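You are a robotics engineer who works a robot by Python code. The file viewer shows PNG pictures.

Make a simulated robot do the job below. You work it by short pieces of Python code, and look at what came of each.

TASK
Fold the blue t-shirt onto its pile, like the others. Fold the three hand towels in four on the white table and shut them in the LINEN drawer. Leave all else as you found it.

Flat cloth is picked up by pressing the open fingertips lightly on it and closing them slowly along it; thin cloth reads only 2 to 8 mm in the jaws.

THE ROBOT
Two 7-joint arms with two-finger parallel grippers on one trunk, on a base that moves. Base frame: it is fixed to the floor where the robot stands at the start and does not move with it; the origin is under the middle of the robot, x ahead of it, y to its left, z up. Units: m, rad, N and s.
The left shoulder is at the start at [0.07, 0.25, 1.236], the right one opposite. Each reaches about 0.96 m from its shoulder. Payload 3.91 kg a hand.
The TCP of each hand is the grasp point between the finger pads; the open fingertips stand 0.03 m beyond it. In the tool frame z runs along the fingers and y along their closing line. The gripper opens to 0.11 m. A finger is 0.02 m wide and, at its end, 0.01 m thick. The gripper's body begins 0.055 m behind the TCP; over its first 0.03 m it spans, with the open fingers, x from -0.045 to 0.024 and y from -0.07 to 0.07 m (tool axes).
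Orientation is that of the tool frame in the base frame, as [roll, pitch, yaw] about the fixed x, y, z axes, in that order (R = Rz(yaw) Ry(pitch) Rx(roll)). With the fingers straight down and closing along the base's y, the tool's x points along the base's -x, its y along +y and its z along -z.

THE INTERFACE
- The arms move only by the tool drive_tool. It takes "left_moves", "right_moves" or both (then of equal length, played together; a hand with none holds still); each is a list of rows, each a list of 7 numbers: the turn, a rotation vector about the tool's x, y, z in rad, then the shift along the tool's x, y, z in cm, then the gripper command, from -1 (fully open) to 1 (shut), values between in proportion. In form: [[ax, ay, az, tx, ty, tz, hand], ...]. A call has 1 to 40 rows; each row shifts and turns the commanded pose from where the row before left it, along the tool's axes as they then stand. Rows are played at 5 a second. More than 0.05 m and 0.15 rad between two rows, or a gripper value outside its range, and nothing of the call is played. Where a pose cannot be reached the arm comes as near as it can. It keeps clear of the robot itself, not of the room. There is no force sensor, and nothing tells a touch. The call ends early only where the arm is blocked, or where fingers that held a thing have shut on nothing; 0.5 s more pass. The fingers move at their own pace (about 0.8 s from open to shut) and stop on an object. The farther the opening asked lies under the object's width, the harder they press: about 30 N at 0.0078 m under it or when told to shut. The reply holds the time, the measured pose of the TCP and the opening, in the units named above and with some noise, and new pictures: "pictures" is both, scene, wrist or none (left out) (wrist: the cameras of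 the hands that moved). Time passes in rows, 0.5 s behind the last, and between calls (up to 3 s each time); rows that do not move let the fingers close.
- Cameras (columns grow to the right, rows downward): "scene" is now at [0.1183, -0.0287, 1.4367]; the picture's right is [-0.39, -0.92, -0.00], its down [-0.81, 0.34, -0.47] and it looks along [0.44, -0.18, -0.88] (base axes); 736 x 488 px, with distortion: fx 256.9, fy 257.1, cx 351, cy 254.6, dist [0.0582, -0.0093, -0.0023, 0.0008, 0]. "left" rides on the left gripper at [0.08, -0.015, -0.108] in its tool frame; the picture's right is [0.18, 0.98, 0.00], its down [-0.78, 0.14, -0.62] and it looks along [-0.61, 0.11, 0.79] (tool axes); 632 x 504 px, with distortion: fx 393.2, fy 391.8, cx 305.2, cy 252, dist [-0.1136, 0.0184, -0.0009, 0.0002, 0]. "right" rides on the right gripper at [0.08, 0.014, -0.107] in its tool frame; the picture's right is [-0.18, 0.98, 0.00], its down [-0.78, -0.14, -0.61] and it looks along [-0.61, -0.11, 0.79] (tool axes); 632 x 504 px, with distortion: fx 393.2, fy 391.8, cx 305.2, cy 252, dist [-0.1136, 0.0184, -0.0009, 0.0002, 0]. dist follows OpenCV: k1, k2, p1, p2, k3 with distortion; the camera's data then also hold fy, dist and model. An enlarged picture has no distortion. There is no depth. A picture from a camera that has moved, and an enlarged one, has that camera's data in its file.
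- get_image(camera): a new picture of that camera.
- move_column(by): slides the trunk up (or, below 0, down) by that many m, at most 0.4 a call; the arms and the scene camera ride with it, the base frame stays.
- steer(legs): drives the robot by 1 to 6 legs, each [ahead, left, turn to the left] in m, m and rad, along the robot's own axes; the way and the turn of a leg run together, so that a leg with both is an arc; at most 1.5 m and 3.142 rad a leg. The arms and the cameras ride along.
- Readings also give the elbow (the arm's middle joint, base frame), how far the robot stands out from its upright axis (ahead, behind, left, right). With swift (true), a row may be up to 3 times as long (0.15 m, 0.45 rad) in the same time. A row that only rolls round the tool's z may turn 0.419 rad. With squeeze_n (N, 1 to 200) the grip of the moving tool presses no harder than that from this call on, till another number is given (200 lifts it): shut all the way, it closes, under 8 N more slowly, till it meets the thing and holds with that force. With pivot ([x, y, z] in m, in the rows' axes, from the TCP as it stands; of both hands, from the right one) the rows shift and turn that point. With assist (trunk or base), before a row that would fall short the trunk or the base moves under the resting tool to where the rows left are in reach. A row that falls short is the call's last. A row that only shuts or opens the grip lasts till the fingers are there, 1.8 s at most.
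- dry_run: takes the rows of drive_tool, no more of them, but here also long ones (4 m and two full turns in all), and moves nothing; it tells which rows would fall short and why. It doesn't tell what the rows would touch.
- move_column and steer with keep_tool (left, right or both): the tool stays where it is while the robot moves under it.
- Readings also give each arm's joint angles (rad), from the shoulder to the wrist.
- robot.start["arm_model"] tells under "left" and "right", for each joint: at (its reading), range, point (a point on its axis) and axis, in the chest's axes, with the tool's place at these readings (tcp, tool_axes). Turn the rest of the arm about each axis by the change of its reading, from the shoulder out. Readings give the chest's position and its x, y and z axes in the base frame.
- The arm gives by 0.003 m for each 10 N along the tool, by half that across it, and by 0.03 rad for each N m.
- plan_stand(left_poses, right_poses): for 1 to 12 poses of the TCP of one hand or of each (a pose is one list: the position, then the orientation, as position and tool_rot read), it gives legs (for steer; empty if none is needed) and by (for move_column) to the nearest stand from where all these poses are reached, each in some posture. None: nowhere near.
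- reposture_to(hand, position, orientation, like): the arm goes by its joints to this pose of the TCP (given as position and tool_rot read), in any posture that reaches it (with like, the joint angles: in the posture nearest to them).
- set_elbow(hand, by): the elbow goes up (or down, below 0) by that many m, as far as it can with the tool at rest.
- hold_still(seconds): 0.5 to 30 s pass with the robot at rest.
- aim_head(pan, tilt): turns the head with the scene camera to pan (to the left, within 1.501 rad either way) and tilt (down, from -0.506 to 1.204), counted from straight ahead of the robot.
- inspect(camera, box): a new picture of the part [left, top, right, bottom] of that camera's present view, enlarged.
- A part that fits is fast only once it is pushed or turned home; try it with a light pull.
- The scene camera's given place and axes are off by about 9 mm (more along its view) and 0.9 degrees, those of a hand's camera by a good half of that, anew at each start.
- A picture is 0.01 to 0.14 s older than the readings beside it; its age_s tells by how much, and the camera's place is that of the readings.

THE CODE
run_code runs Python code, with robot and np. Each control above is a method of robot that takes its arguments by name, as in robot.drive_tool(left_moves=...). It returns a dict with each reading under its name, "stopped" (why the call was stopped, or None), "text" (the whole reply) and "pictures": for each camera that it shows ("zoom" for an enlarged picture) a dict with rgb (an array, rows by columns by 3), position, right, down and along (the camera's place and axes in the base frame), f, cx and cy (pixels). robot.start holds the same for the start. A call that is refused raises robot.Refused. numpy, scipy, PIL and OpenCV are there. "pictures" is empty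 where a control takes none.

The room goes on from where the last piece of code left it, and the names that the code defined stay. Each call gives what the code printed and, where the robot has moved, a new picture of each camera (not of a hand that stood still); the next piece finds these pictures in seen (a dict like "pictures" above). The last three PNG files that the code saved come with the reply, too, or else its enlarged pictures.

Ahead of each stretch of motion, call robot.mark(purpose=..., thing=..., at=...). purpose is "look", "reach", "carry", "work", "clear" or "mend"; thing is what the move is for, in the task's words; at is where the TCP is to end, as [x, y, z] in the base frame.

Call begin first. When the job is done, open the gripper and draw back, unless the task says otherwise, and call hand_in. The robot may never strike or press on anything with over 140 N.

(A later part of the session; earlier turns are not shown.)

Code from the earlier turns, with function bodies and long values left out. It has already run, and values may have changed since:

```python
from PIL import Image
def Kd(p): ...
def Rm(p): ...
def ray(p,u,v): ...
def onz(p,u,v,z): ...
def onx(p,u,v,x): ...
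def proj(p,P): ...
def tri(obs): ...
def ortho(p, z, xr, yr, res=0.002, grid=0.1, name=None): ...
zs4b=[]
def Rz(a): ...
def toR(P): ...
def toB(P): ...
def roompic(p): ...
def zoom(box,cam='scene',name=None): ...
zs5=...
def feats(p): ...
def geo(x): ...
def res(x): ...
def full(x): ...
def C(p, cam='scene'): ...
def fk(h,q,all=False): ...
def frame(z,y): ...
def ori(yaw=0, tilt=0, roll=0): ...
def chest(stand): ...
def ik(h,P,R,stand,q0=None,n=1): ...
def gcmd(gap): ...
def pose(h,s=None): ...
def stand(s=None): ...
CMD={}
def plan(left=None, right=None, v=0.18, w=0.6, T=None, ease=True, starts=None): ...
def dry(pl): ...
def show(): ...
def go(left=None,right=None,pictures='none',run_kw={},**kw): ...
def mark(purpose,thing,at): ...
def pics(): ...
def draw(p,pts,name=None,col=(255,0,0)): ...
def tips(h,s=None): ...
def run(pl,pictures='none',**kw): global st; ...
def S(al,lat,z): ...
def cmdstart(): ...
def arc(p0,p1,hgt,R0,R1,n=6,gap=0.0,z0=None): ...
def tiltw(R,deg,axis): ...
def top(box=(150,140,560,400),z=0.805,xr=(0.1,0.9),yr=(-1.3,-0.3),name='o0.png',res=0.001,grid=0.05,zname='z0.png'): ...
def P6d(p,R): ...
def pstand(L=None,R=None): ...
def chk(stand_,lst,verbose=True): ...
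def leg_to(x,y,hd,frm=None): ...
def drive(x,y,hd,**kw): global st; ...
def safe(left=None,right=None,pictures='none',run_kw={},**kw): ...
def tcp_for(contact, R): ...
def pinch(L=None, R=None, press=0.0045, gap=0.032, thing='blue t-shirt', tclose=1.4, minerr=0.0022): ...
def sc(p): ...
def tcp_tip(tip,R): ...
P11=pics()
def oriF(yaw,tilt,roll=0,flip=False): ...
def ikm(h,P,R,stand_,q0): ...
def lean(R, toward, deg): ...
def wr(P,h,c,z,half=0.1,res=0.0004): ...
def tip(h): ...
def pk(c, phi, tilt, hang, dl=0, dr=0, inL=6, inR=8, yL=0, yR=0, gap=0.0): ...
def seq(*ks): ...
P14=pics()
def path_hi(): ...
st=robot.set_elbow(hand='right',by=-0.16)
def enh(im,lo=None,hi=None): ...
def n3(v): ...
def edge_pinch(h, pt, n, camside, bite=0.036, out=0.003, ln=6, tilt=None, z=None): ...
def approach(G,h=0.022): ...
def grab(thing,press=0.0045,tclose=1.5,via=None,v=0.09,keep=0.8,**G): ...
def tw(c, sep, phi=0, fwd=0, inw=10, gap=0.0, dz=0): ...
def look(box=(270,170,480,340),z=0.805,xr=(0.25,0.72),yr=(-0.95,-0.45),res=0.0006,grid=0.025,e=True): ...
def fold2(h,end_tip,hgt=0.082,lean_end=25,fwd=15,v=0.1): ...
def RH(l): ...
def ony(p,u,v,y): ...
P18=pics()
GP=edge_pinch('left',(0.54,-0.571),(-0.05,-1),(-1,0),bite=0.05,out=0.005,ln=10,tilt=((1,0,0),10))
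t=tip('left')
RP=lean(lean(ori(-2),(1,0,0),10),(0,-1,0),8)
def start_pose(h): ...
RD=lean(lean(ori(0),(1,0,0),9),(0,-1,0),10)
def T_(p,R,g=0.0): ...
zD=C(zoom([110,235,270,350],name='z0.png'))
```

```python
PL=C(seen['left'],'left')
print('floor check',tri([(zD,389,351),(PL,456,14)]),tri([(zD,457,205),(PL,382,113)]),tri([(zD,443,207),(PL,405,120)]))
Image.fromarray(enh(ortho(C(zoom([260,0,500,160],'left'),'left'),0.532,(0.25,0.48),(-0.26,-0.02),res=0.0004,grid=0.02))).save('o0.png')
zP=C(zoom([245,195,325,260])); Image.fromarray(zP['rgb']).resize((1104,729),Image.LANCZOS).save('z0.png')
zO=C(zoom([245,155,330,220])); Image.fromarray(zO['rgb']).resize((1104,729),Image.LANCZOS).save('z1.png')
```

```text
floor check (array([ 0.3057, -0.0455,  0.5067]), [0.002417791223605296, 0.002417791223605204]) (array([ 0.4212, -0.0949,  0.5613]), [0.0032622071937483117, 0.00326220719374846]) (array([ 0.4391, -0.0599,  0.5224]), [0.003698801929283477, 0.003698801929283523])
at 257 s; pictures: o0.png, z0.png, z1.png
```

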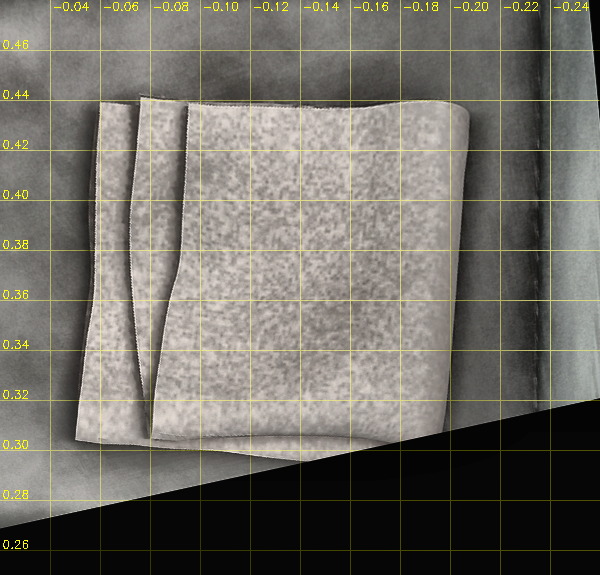

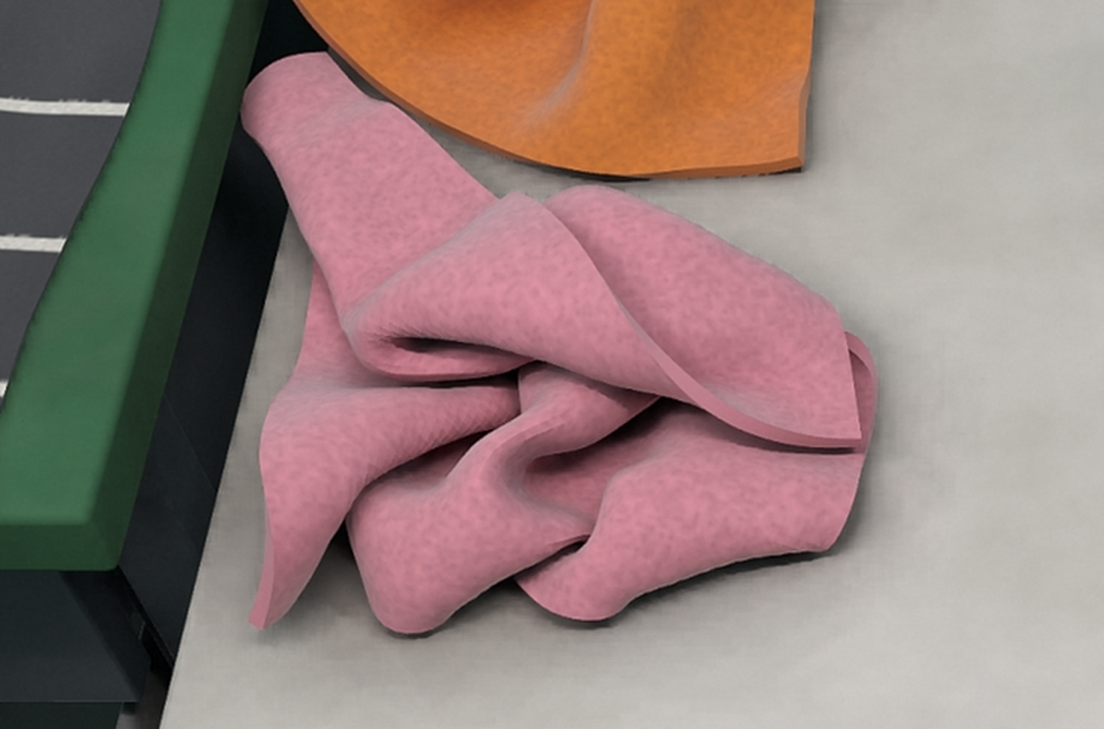

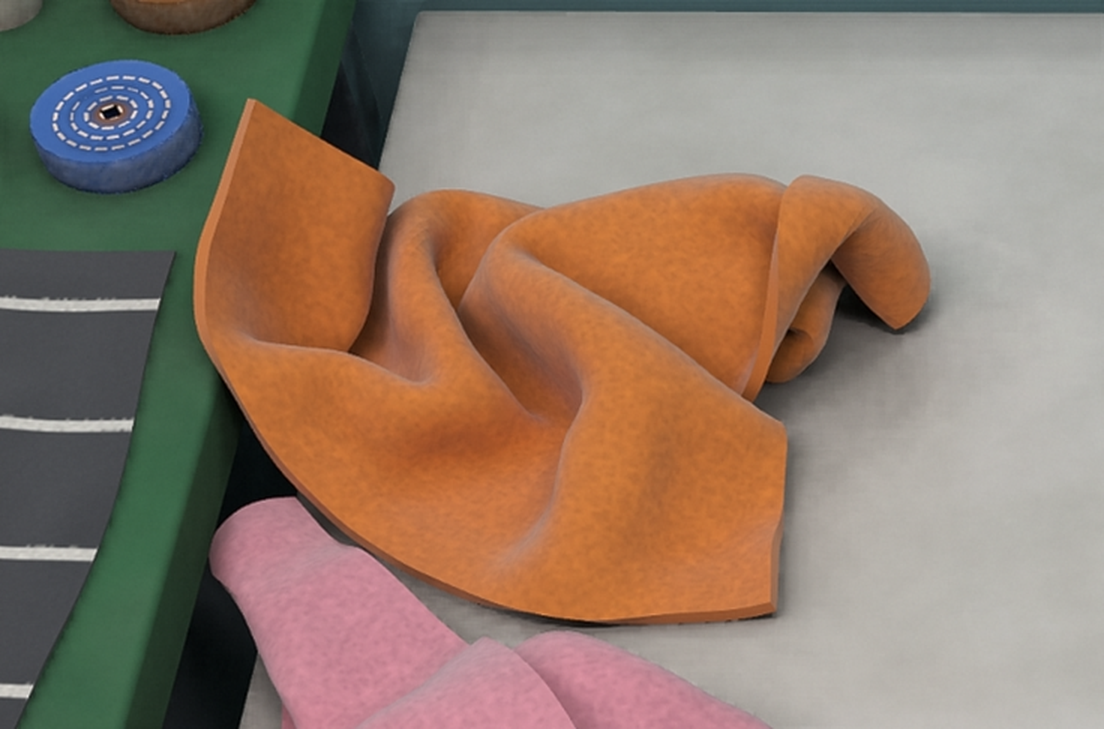

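```python
k=1/1.5; P11L=C(P11['left'],'left'); o4=C(zs4b[1]); o5=C(zs5[0])
O1=tri([(zO,250*k,99*k),(P11L,501,248),(o5,180,85),(o4,59,58)]); print('O1',O1)
print('other edge bend',tri([(zO,394*k,185*k),(P11L,449,206),(o5,237,115),(o4,119,95)]))
print('edge1 bend',tri([(zO,197*k,310*k),(P11L,553,160),(o5,155,155)]))
print('O2',tri([(zO,775*k,607*k),(C(P18['left'],'left'),561,209),(C(P14['left'],'left'),561,27)]))
print('O2 edge',onz(zO,640*k,618*k,0.803),onz(zO,785*k,430*k,0.815))
Image.fromarray(P11['left']['rgb']).resize((1264,1008),Image.LANCZOS).save('z0.png')
```

```text
O1 (array([ 0.6965, -0.3084,  0.8833]), [0.0016133204004392416, 0.004080705728412214, 0.001611279233285445, 0.0011456457201264837])
other edge bend (array([ 0.705 , -0.3402,  0.846 ]), [0.002155955501059951, 0.0047314614708361845, 0.00214763099835767, 0.0019551270493430284])
edge1 bend (array([ 0.6723, -0.2791,  0.8273]), [0.003762740313462214, 0.0022083519402807095, 0.002952805875271909])
O2 (array([ 0.5725, -0.4628,  0.803 ]), [0.0027372969349616382, 0.001162709549847287, 0.0016451184453085232])
O2 edge [ 0.5643 -0.4241  0.803 ] [ 0.6291 -0.4623  0.815 ]
at 257 s; pictures: z0.png
```

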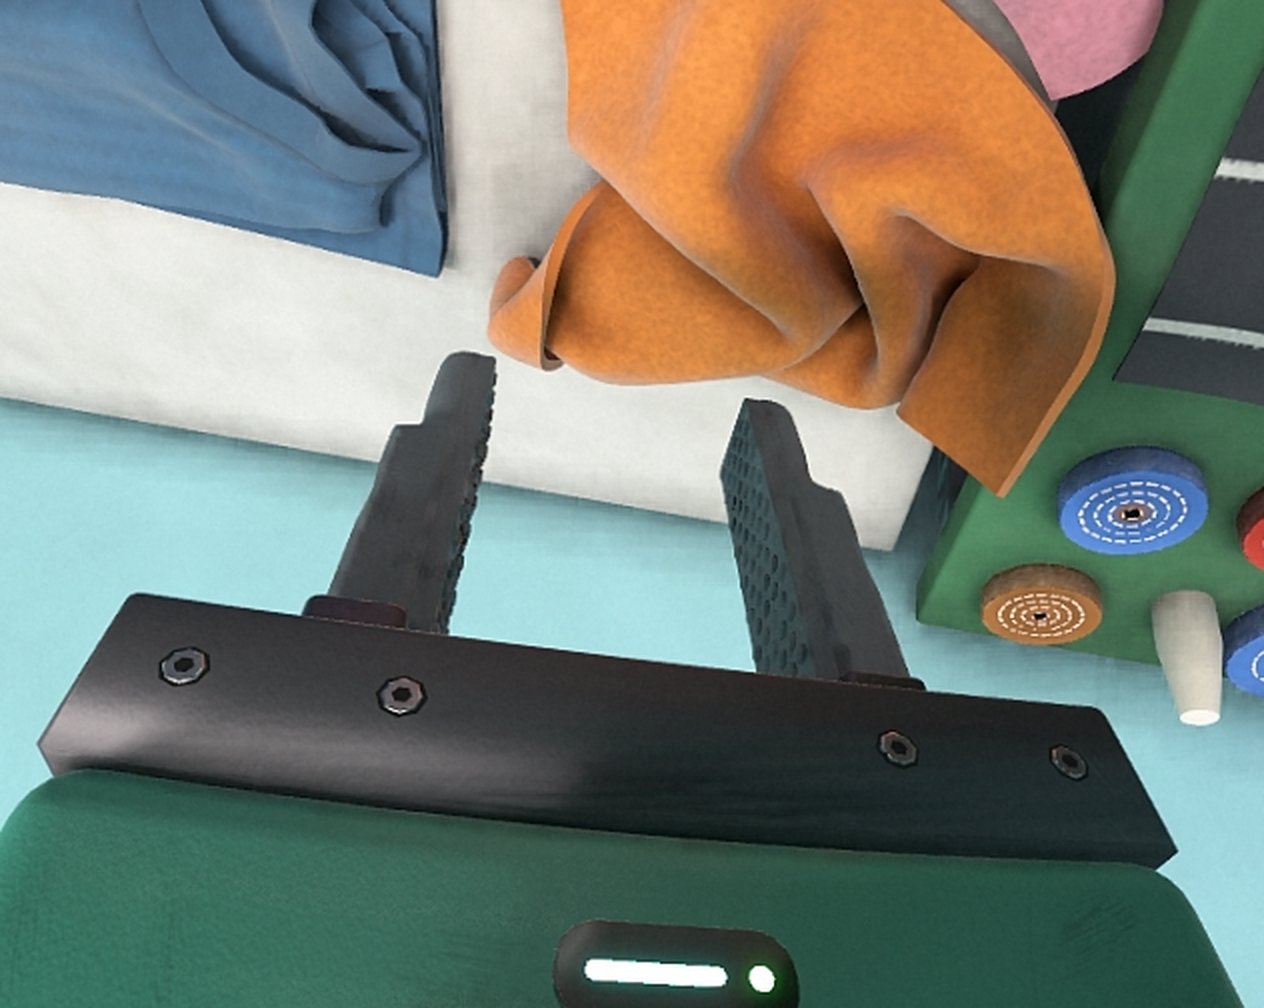

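```python
print('blue wheel',onz(zO,112*k,110*k,0.855),onz(zO,197*k,110*k,0.855))
mark('reach','orange hand towel',(0.695,-0.311,0.89))
drive(-0.08,-0.60,0.0)
RO1=lean(ori(-63),(0.45,-0.89,0),5)
tO1=np.array([0.696,-0.309,0.862])
GO2=edge_pinch('right',(0.566,-0.446),(0.98,-0.2),(0,-1),bite=0.036,out=0.004,ln=7,tilt=((0.2,0.98,0),18))
pl=plan(left=[((0.55,-0.25,1.0),lean(ori(-35),(1,0,0),8),0.04),(tcp_tip(tO1+[0,0,0.06],RO1),RO1,0.04)],right=[((0.56,-0.62,0.96),lean(ori(50),(0.5,0.8,0),15),0.04),(approach(GO2,0.06),GO2['R'],0.04)],v=0.2,w=0.7)
if 'every' in dry(pl):
    run(pl); show()
    P19=pics()
    draw(C(P19['left'],'left'),[O1[0]+[0.004,0,0.004],tO1],'z0.png')
    Image.fromarray(wr(P19,'right',GO2['c'],0.804,0.08,0.0003)).save('o0.png')
```

```text
blue wheel [ 0.7249 -0.2529  0.855 ] [ 0.725  -0.2789  0.855 ]
stopped None stand [-0.079 -0.599 -0.003  1.234]
13 rows: every row is in reach
left rows 13 at [ 0.6959 -0.308   0.9506] err mm [ 1.  -1.3 -1.3] rot 0.002 gap 0.0384
right rows 13 at [ 0.5788 -0.4478  0.8923] err mm [ 0.7  0.3 -0.7] rot 0.004 gap 0.0398
left [ 0.6959 -0.308   0.9506] z [ 0.04 -0.08 -1.  ] y [ 0.89  0.45 -0.  ] gap 0.0384 q [1.208, 0.492, -1.037, 0.974, 1.162, -1.602, -0.721] elb [ 0.33 -0.18  1.12]
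right [ 0.5788 -0.4478  0.8923] z [ 0.18  0.28 -0.94] y [-0.96  0.24 -0.11] gap 0.0398 q [1.183, -0.007, -1.401, 1.147, 1.101, -1.223, -0.216] elb [ 0.36 -0.83  1.09]
stand [-0.079 -0.599 -0.003  1.235] t 262.7 out [0.83, 0.29, 0.51, 0.31]
at 263 s; pictures: scene, right, left, z0.png, o0.png
```

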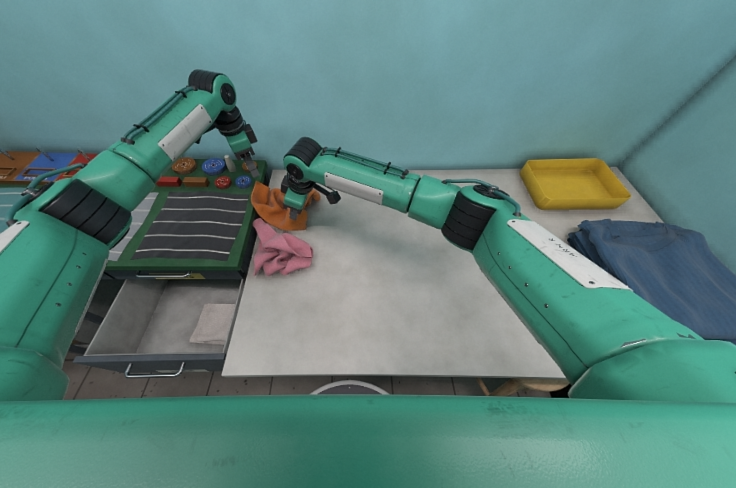

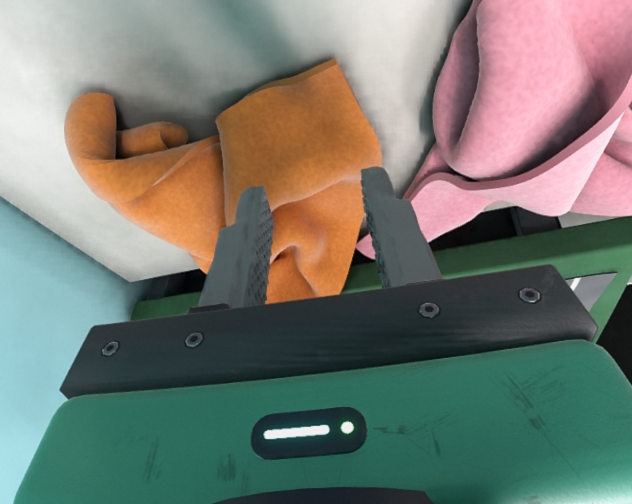

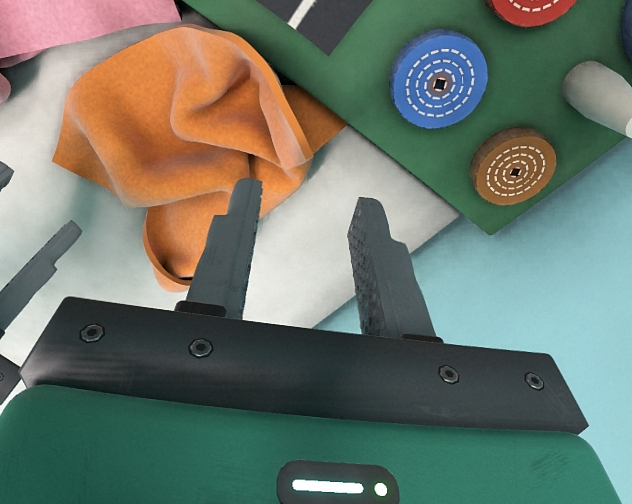

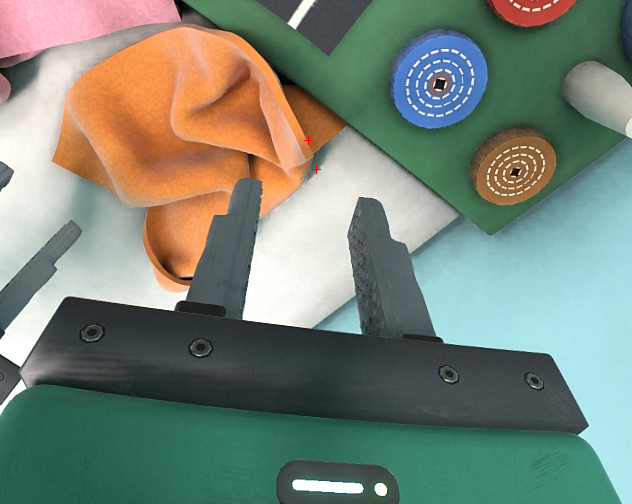

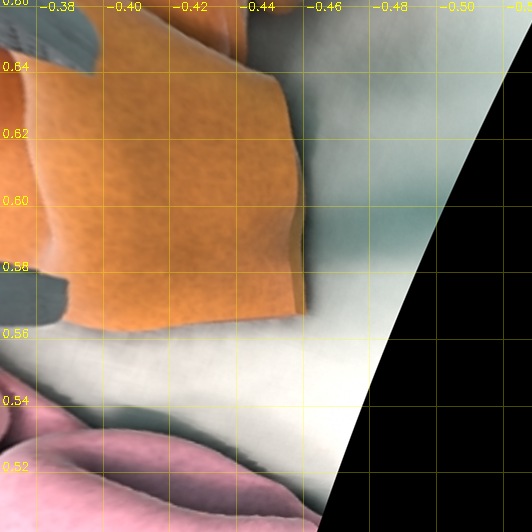

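```python
GO2=edge_pinch('right',(0.567,-0.451),(1,0.05),(0,-1),bite=0.036,out=0.004,ln=8,tilt=((-0.05,1,0),16))
RO1=lean(ori(-55),(0.57,-0.82,0),5); tO1=np.array([0.693,-0.311,0.862])
g=tcp_for(GO2['c'],GO2['R'])-[0,0,0.0045]
mark('reach','orange hand towel',tcp_tip(tO1,RO1))
safe(left=[T_(tO1+[0,0,0.025],RO1,0.04),T_(tO1,RO1,0.04)],right=[(g+[0,0,0.025],GO2['R'],0.04),(g,None,0.04)],v=0.08)
ex=float(np.clip(0.0045-(pose('right')[0][2]-g[2]),-0.005,0.004))
mark('work','orange hand towel',g)
go(left=[(None,None,0.04),(pose('left')[0]+[0,0,0.0005],None,0.0),(None,None,0.0)],right=[(g-[0,0,ex],None,0.04),(g-[0,0,ex+0.002]+GO2['n']*0.013,None,0.0),(None,None,0.0)],T=[0.2,1.5,0.3],ease=False,starts={'right':CMD['right']})
Image.fromarray(np.hstack([zoom([190,90,440,290],'left')['rgb'],zoom([190,90,440,290],'right')['rgb']])).save('o1.png')
```

```text
7 rows: every row is in reach
left rows 7 at [ 0.6915 -0.3081  0.8927] err mm [-0.   0.8  0.8] rot 0.004 gap 0.0384
right rows 7 at [ 0.5787 -0.4488  0.8316] err mm [-0.   0.2  2.8] rot 0.005 gap 0.0396
left rows 10 at [ 0.6911 -0.3082  0.8934] err mm [-0.4 -0.2  0.2] rot 0.004 gap 0.0028
right rows 10 at [ 0.5925 -0.4482  0.8304] err mm [0.7 0.1 5.3] rot 0.01 gap 0.0044
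at 267 s; pictures: scene, right, left, o1.png
```

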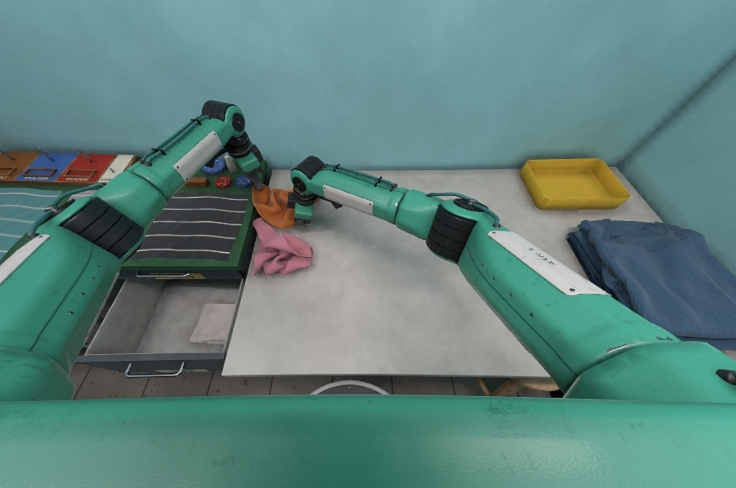

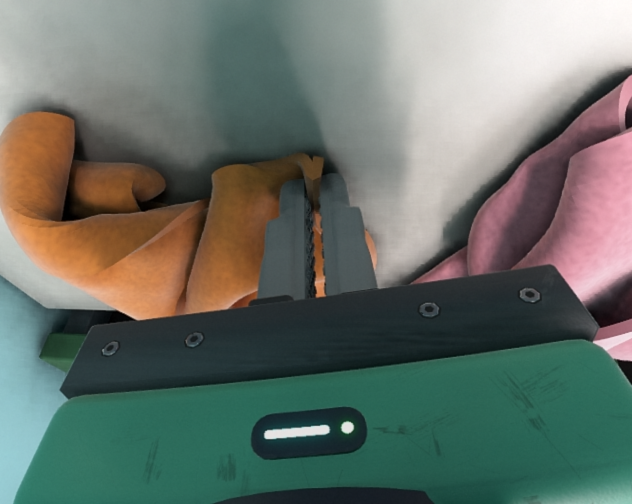

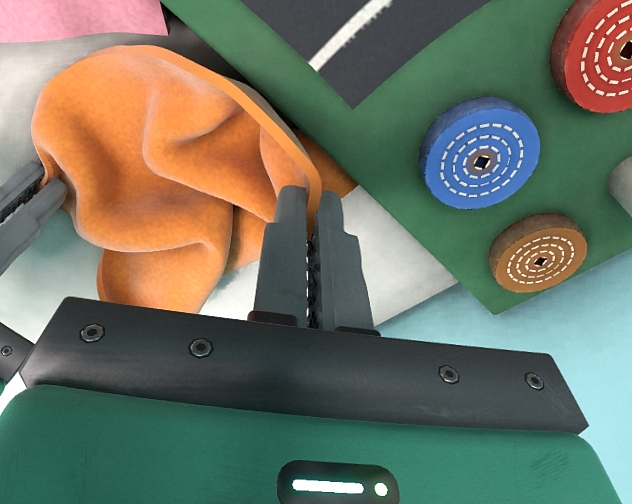

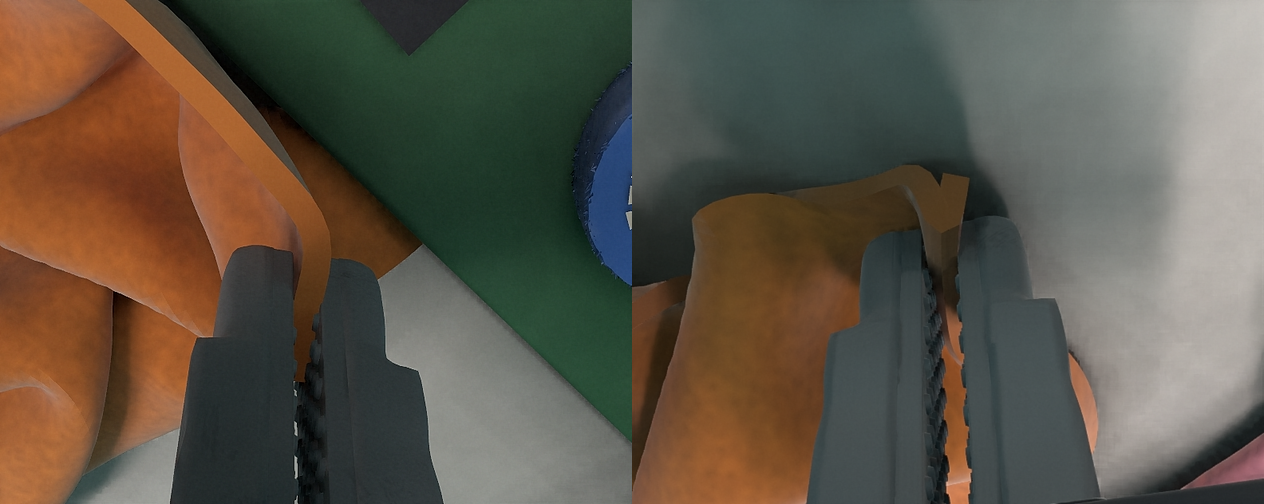

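```python
def RLo(yaw,inw,fwd): return lean(lean(ori(yaw),(0,-1,0),inw),(1,0,0),fwd)
def RRo(yaw,inw,fwd): return lean(lean(ori(yaw),(0,1,0),inw),(1,0,0),fwd)
mark('carry','orange hand towel',(0.45,-0.57,1.17))
safe(left=[T_((0.68,-0.355,0.96),RLo(-30,6,6)),T_((0.63,-0.44,1.08),RLo(15,14,12)),T_((0.53,-0.54,1.15),RLo(62,24,14)),T_((0.46,-0.58,1.15),RLo(82,30,12))],
     right=[T_((0.60,-0.50,0.92),RRo(92,14,8)),T_((0.575,-0.61,1.06),RRo(90,12,12)),T_((0.51,-0.74,1.14),RRo(90,12,14)),T_((0.46,-0.80,1.14),RRo(90,12,14))],v=0.16,w=0.65)
show()
zT=C(zoom([260,90,530,340],name='z0.png'))
```

```text
22 rows: every row is in reach
left rows 22 at [ 0.4535 -0.5655  1.1737] err mm [-1.1 -0.5 -1.7] rot 0.004 gap 0.0028
right rows 22 at [ 0.4536 -0.8063  1.1694] err mm [ 0.7 -0.1  0.9] rot 0.005 gap 0.0039
left [ 0.4535 -0.5655  1.1737] z [ 0.18 -0.5  -0.85] y [-0.95  0.12 -0.27] gap 0.0028 q [1.152, 0.422, -0.754, 1.998, 1.349, -1.73, 2.697] elb [ 0.34 -0.2   1.1 ]
right [ 0.4536 -0.8063  1.1694] z [ 0.24  0.21 -0.95] y [-0.97 -0.   -0.24] gap 0.0039 q [1.461, 0.902, -1.093, 2.066, 1.56, -1.656, -0.463] elb [ 0.25 -1.15  1.21]
stand [-0.079 -0.599 -0.003  1.233] t 273.1 out [0.58, 0.29, 0.48, 0.63]
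at 273 s; pictures: scene, right, left, z0.png
```

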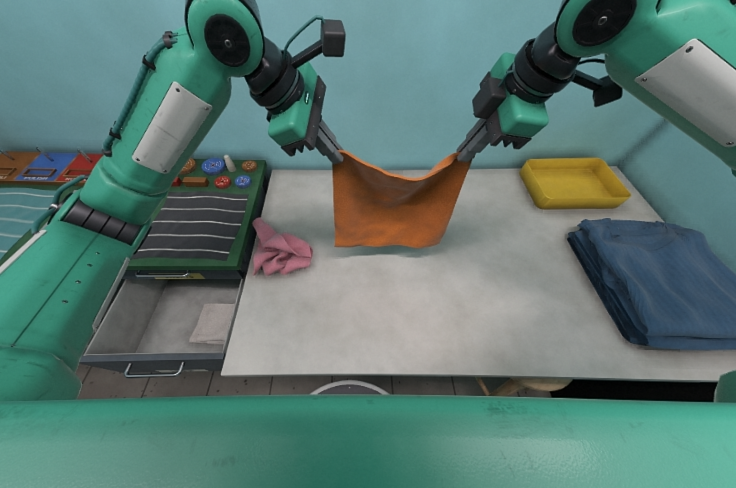

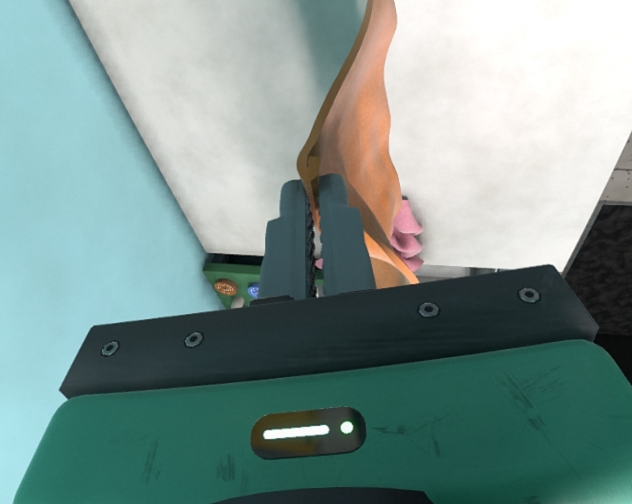

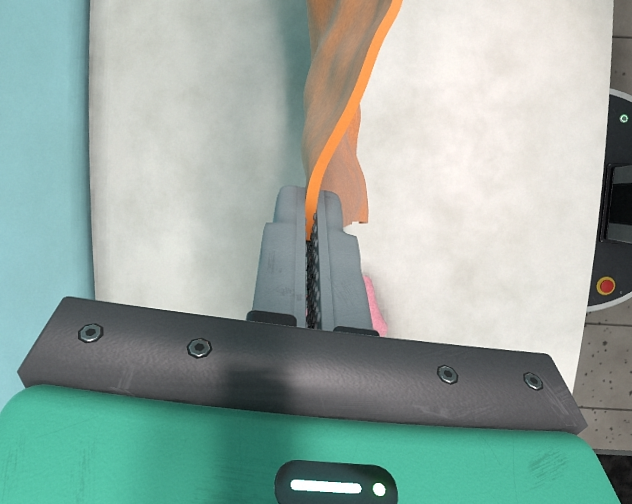

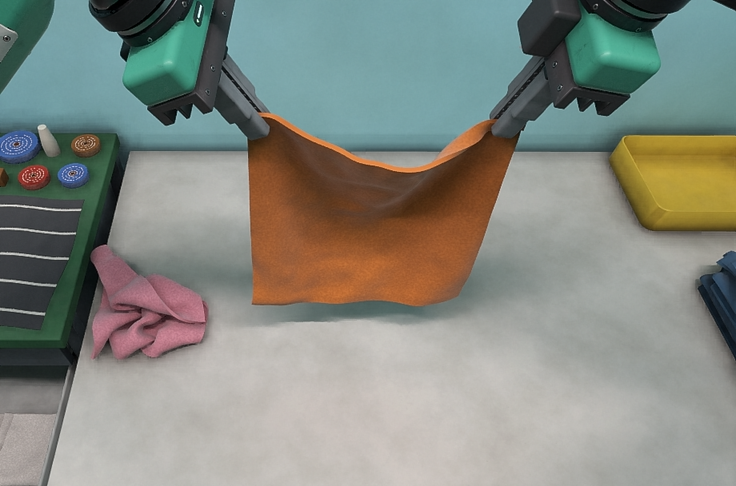

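```python
PL=C(seen['left'],'left'); b=tri([(zT,253,304),(PL,366,222)]); print(b, onz(zT,458,297,b[0][2]))
YC=-0.69; sp=0.243
def ko(x,z,hang,fwd,inL=25,inR=6,gap=0.0,dx=0.0):
    return T_((x+dx,YC+sp/2,z+0.016*hang),RLo(86,inL,fwd),gap),T_((x,YC-sp/2,z),RRo(90,inR,fwd),gap)
mark('work','orange hand towel',(0.61,-0.57,0.89))
safe(**seq(ko(0.415,1.10,1,12,28,10),ko(0.405,1.055,1,12,26,8),ko(0.455,1.01,1,13),ko(0.53,0.94,0.8,14,dx=0.004),ko(0.615,0.865,0.5,14,dx=0.01)),v=0.14)
zT=look(box=(270,180,490,370),xr=(0.25,0.72))
```

```text
(array([ 0.4453, -0.5622,  0.8776]), [0.0010757538714207507, 0.0010757538714207674]) [ 0.4567 -0.8389  0.8776]
17 rows: every row is in reach
left rows 17 at [ 0.6195 -0.5552  0.8998] err mm [1.1 0.6 0.4] rot 0.004 gap 0.0028
right rows 17 at [ 0.6084 -0.8142  0.8941] err mm [0.6 0.5 0.2] rot 0.005 gap 0.0039
at 277 s; pictures: scene, right, left, o0.png
```

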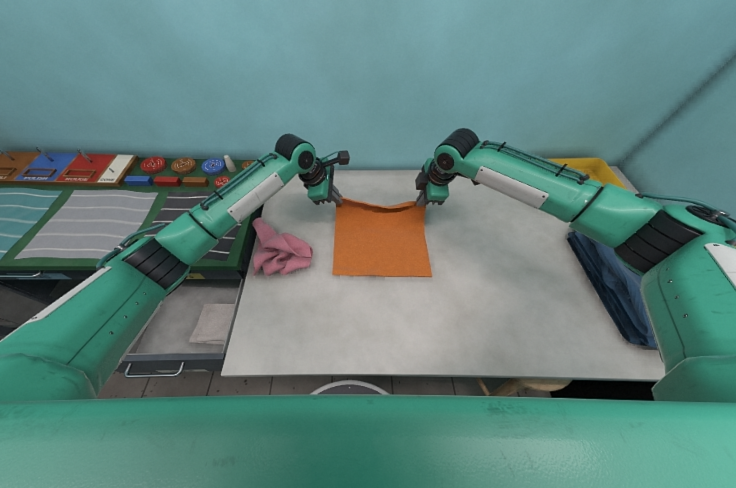

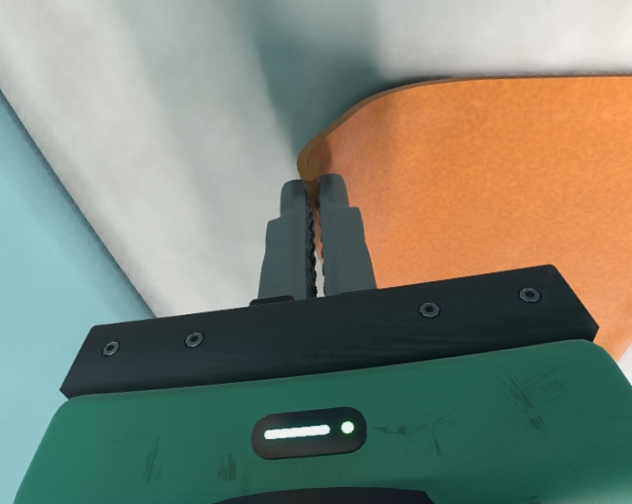

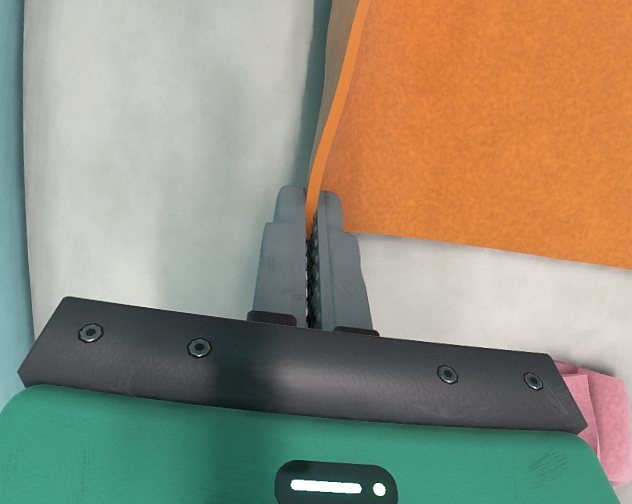

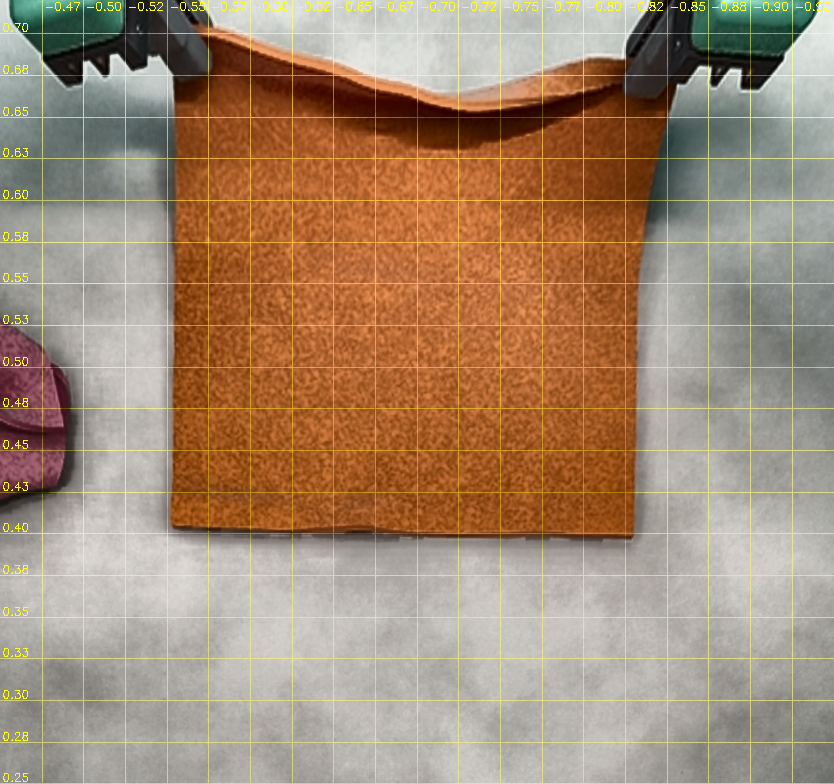

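```python
sp=0.249; YC=-0.690
mark('work','orange hand towel',(0.42,-0.55,0.85))
safe(**seq(ko(0.555,0.90,0.6,15,28,dx=0.0),ko(0.48,0.878,0.3,17,27,dx=-0.003),ko(0.429,0.824,0,18,25,dx=-0.005)),v=0.11)
zT=look(box=(270,180,490,370),xr=(0.25,0.72))
```

```text
14 rows: every row is in reach
left rows 14 at [ 0.4151 -0.554   0.8495] err mm [-0.5 -1.1 -0.4] rot 0.007 gap 0.0028
right rows 14 at [ 0.4192 -0.8174  0.8511] err mm [-0.5  0.2 -1.3] rot 0.007 gap 0.0039
at 281 s; pictures: scene, right, left, o0.png
```

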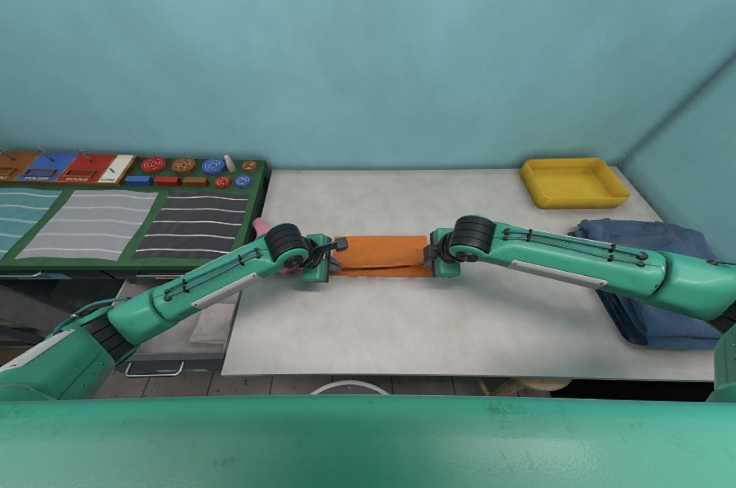

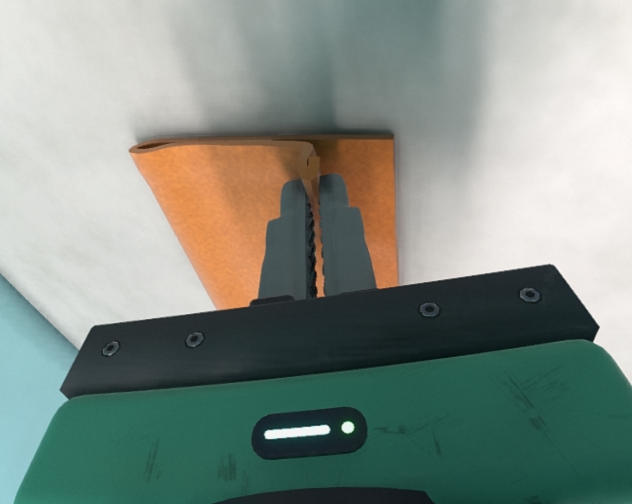

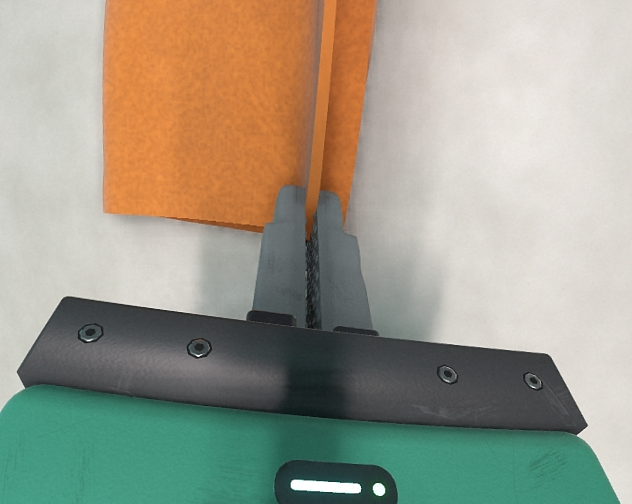

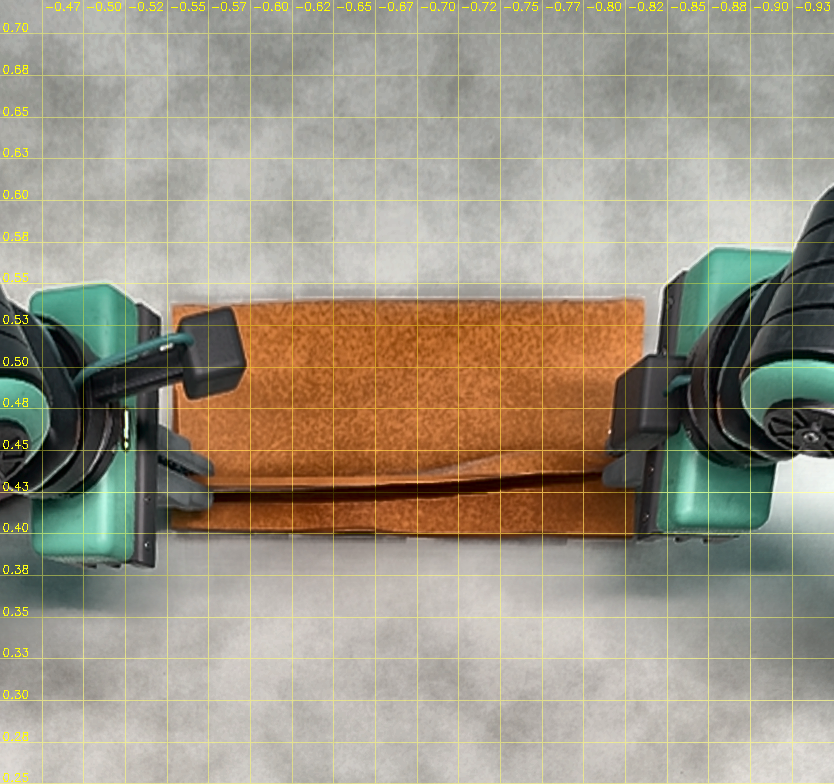

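```python
mark('clear','orange hand towel',(0.47,-0.82,0.89))
k1=ko(0.413,0.823,0,18,25,gap=0.028,dx=-0.001); k2=ko(0.398,0.84,0,18,25,gap=0.03,dx=-0.001); k3=ko(0.405,0.885,0,16,20,gap=0.035)
GR2=edge_pinch('right',(0.462,-0.833),(0,1),(-1,0),bite=0.034,out=0.005,ln=9,tilt=((1,0,0),6))
safe(left=[k1[0],k2[0],k3[0],((0.41,-0.31,0.99),lean(ori(5),(1,0,0),10),0.055)],right=[k1[1],k2[1],k3[1],(approach(GR2,0.06),lean(ori(10),(1,0,0),6),GR2['gap'])],T=[0.6,0.4,0.5,2.0])
zT=look(box=(270,180,490,370),xr=(0.25,0.72))
P20=pics(); Image.fromarray(wr(P20,'right',GR2['c'],0.806,0.1,0.0003)).save('o1.png')
```

```text
24 rows: every row is in reach
left rows 24 at [ 0.4099 -0.3102  0.9905] err mm [-0.1 -0.2  0.5] rot 0.005 gap 0.0536
right rows 24 at [ 0.4696 -0.8234  0.8936] err mm [ 0.8 -0.2  0.8] rot 0.008 gap 0.0389
at 287 s; pictures: scene, right, left, o0.png, o1.png
```

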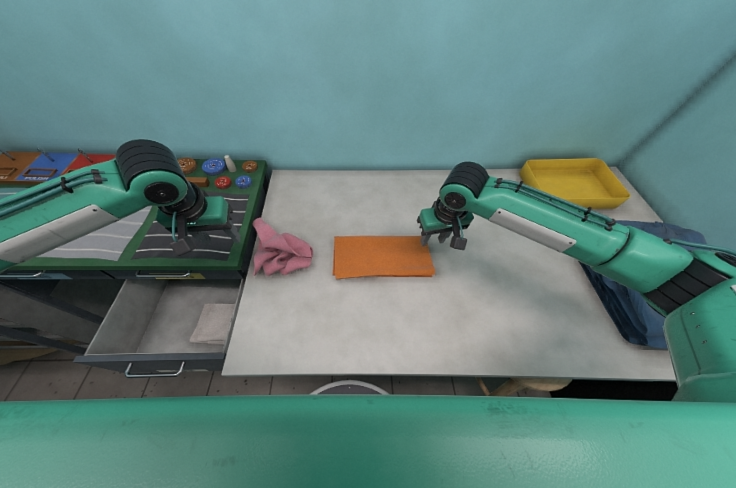

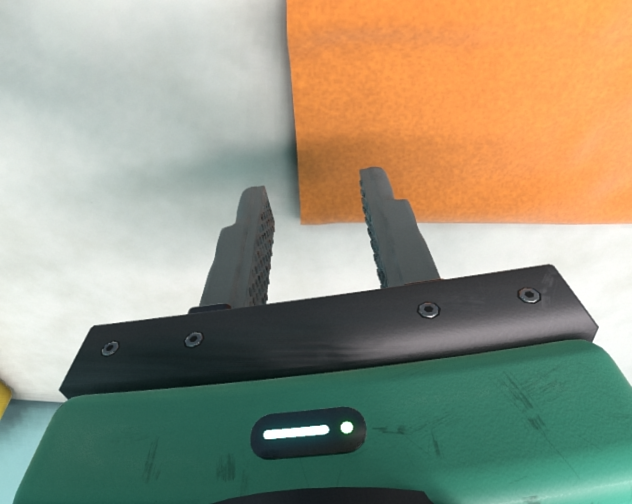

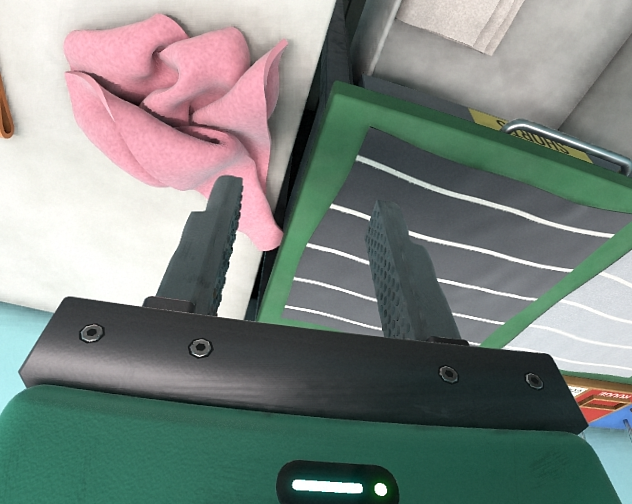

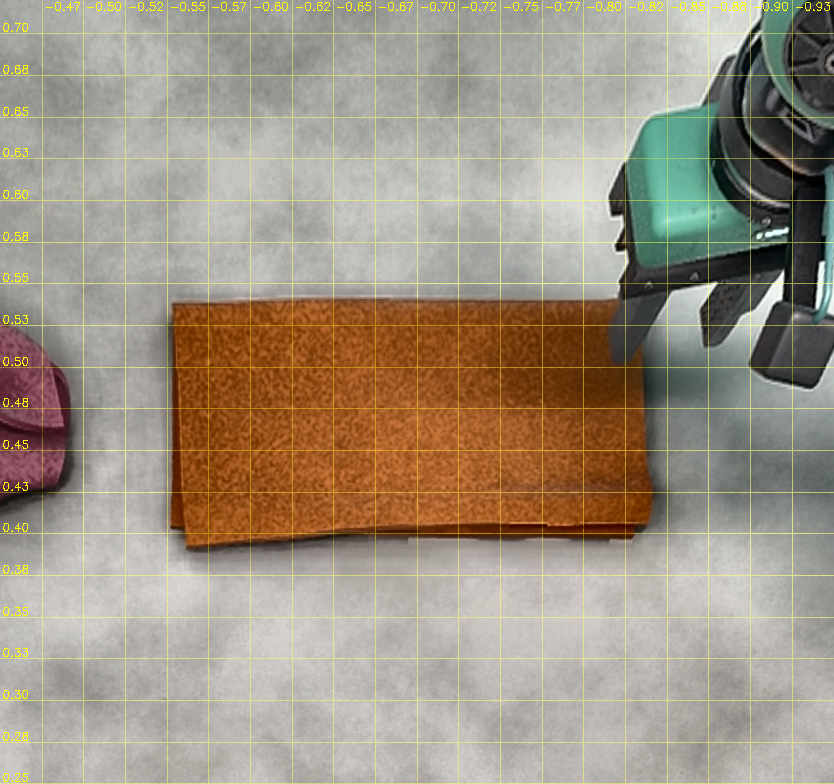

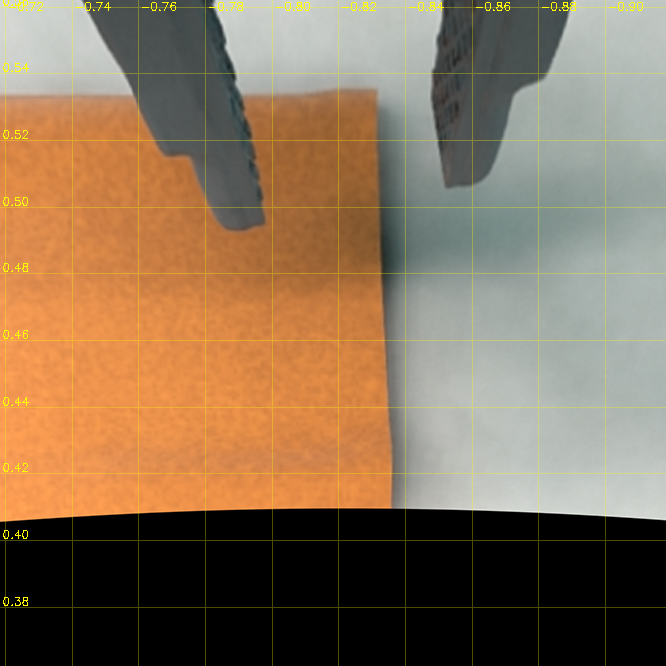

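```python
GR2=edge_pinch('right',(0.452,-0.834),(0,1),(-1,0),bite=0.04,out=0.004,ln=9,tilt=((1,0,0),6))
grab('orange hand towel',right=GR2,keep=0.9)
print(tip('right'))
if st['right_finger_gap']>0.006:
    ks,d2,R1=fold2('right',(0.463,-0.586,0.827),hgt=0.08)
    mark('work','orange hand towel',ks[-1][0])
    safe(right=ks,v=0.1)
zT=look(box=(270,180,490,370),xr=(0.25,0.72))
```

```text
6 rows: every row is in reach
right rows 6 at [ 0.458  -0.8206  0.8321] err mm [-0.8  0.1  3.4] rot 0.002 gap 0.0449
right rows 10 at [ 0.4589 -0.8051  0.8306] err mm [ 0.  -0.6  5.8] rot 0.001 gap 0.0083
[ 0.462  -0.8004  0.8011]
18 rows: every row is in reach
right rows 18 at [ 0.4559 -0.5725  0.8533] err mm [-0.1  0.8  0. ] rot 0.004 gap 0.0067
at 294 s; pictures: scene, right, o0.png
```

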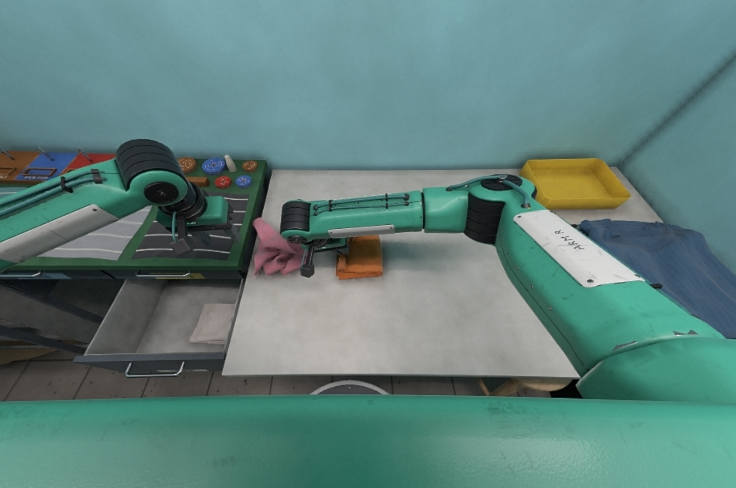

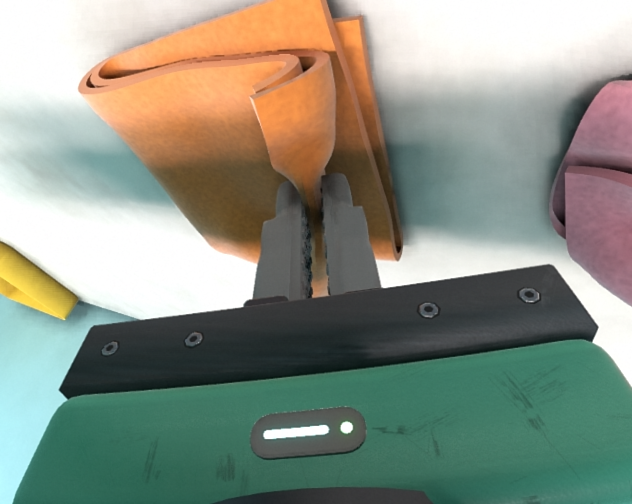

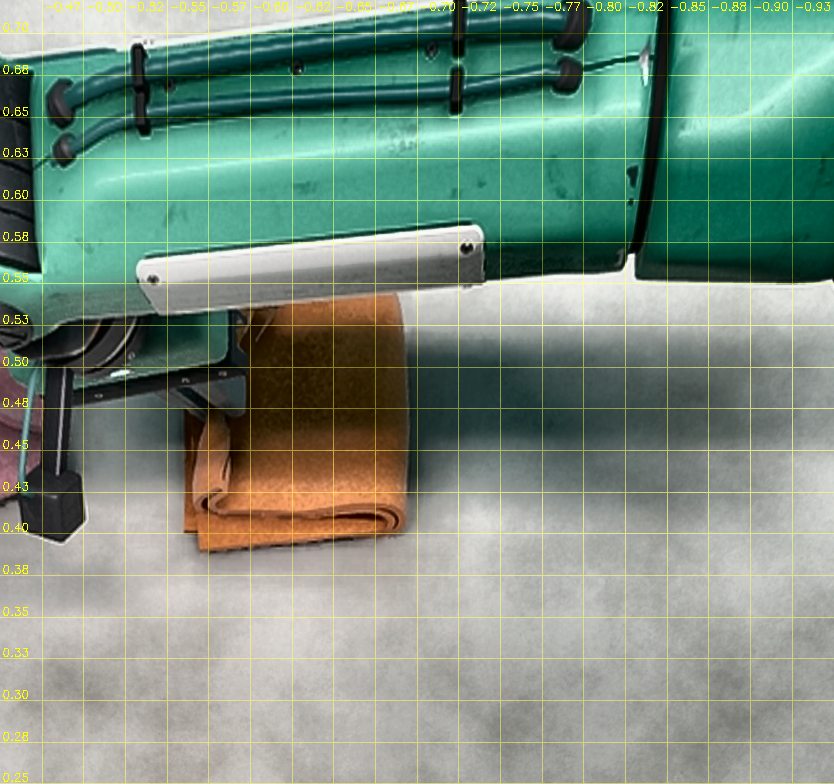

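```python
t=tip('right')
mark('clear','orange hand towel',(0.42,-0.80,0.98))
safe(right=[(tcp_tip(t+0.012*d2+[0,0,0.002],R1),R1,0.025),(tcp_tip(t+0.035*d2+[0,0,0.018],R1),R1,0.03),(tcp_tip(t+0.02*d2+[0,0,0.08],R1),R1,0.035),((0.44,-0.82,0.98),lean(ori(10),(1,0,0),12),0.04)],T=[0.5,0.4,0.5,1.5])
zT=look(box=(300,200,420,310),xr=(0.33,0.62),yr=(-0.78,-0.48),res=0.0004,grid=0.02,z=0.81)
```

```text
15 rows: every row is in reach
right rows 15 at [ 0.4397 -0.8205  0.9799] err mm [-0.3 -0.5 -0.1] rot 0.006 gap 0.0389
at 298 s; pictures: scene, right, o0.png
```

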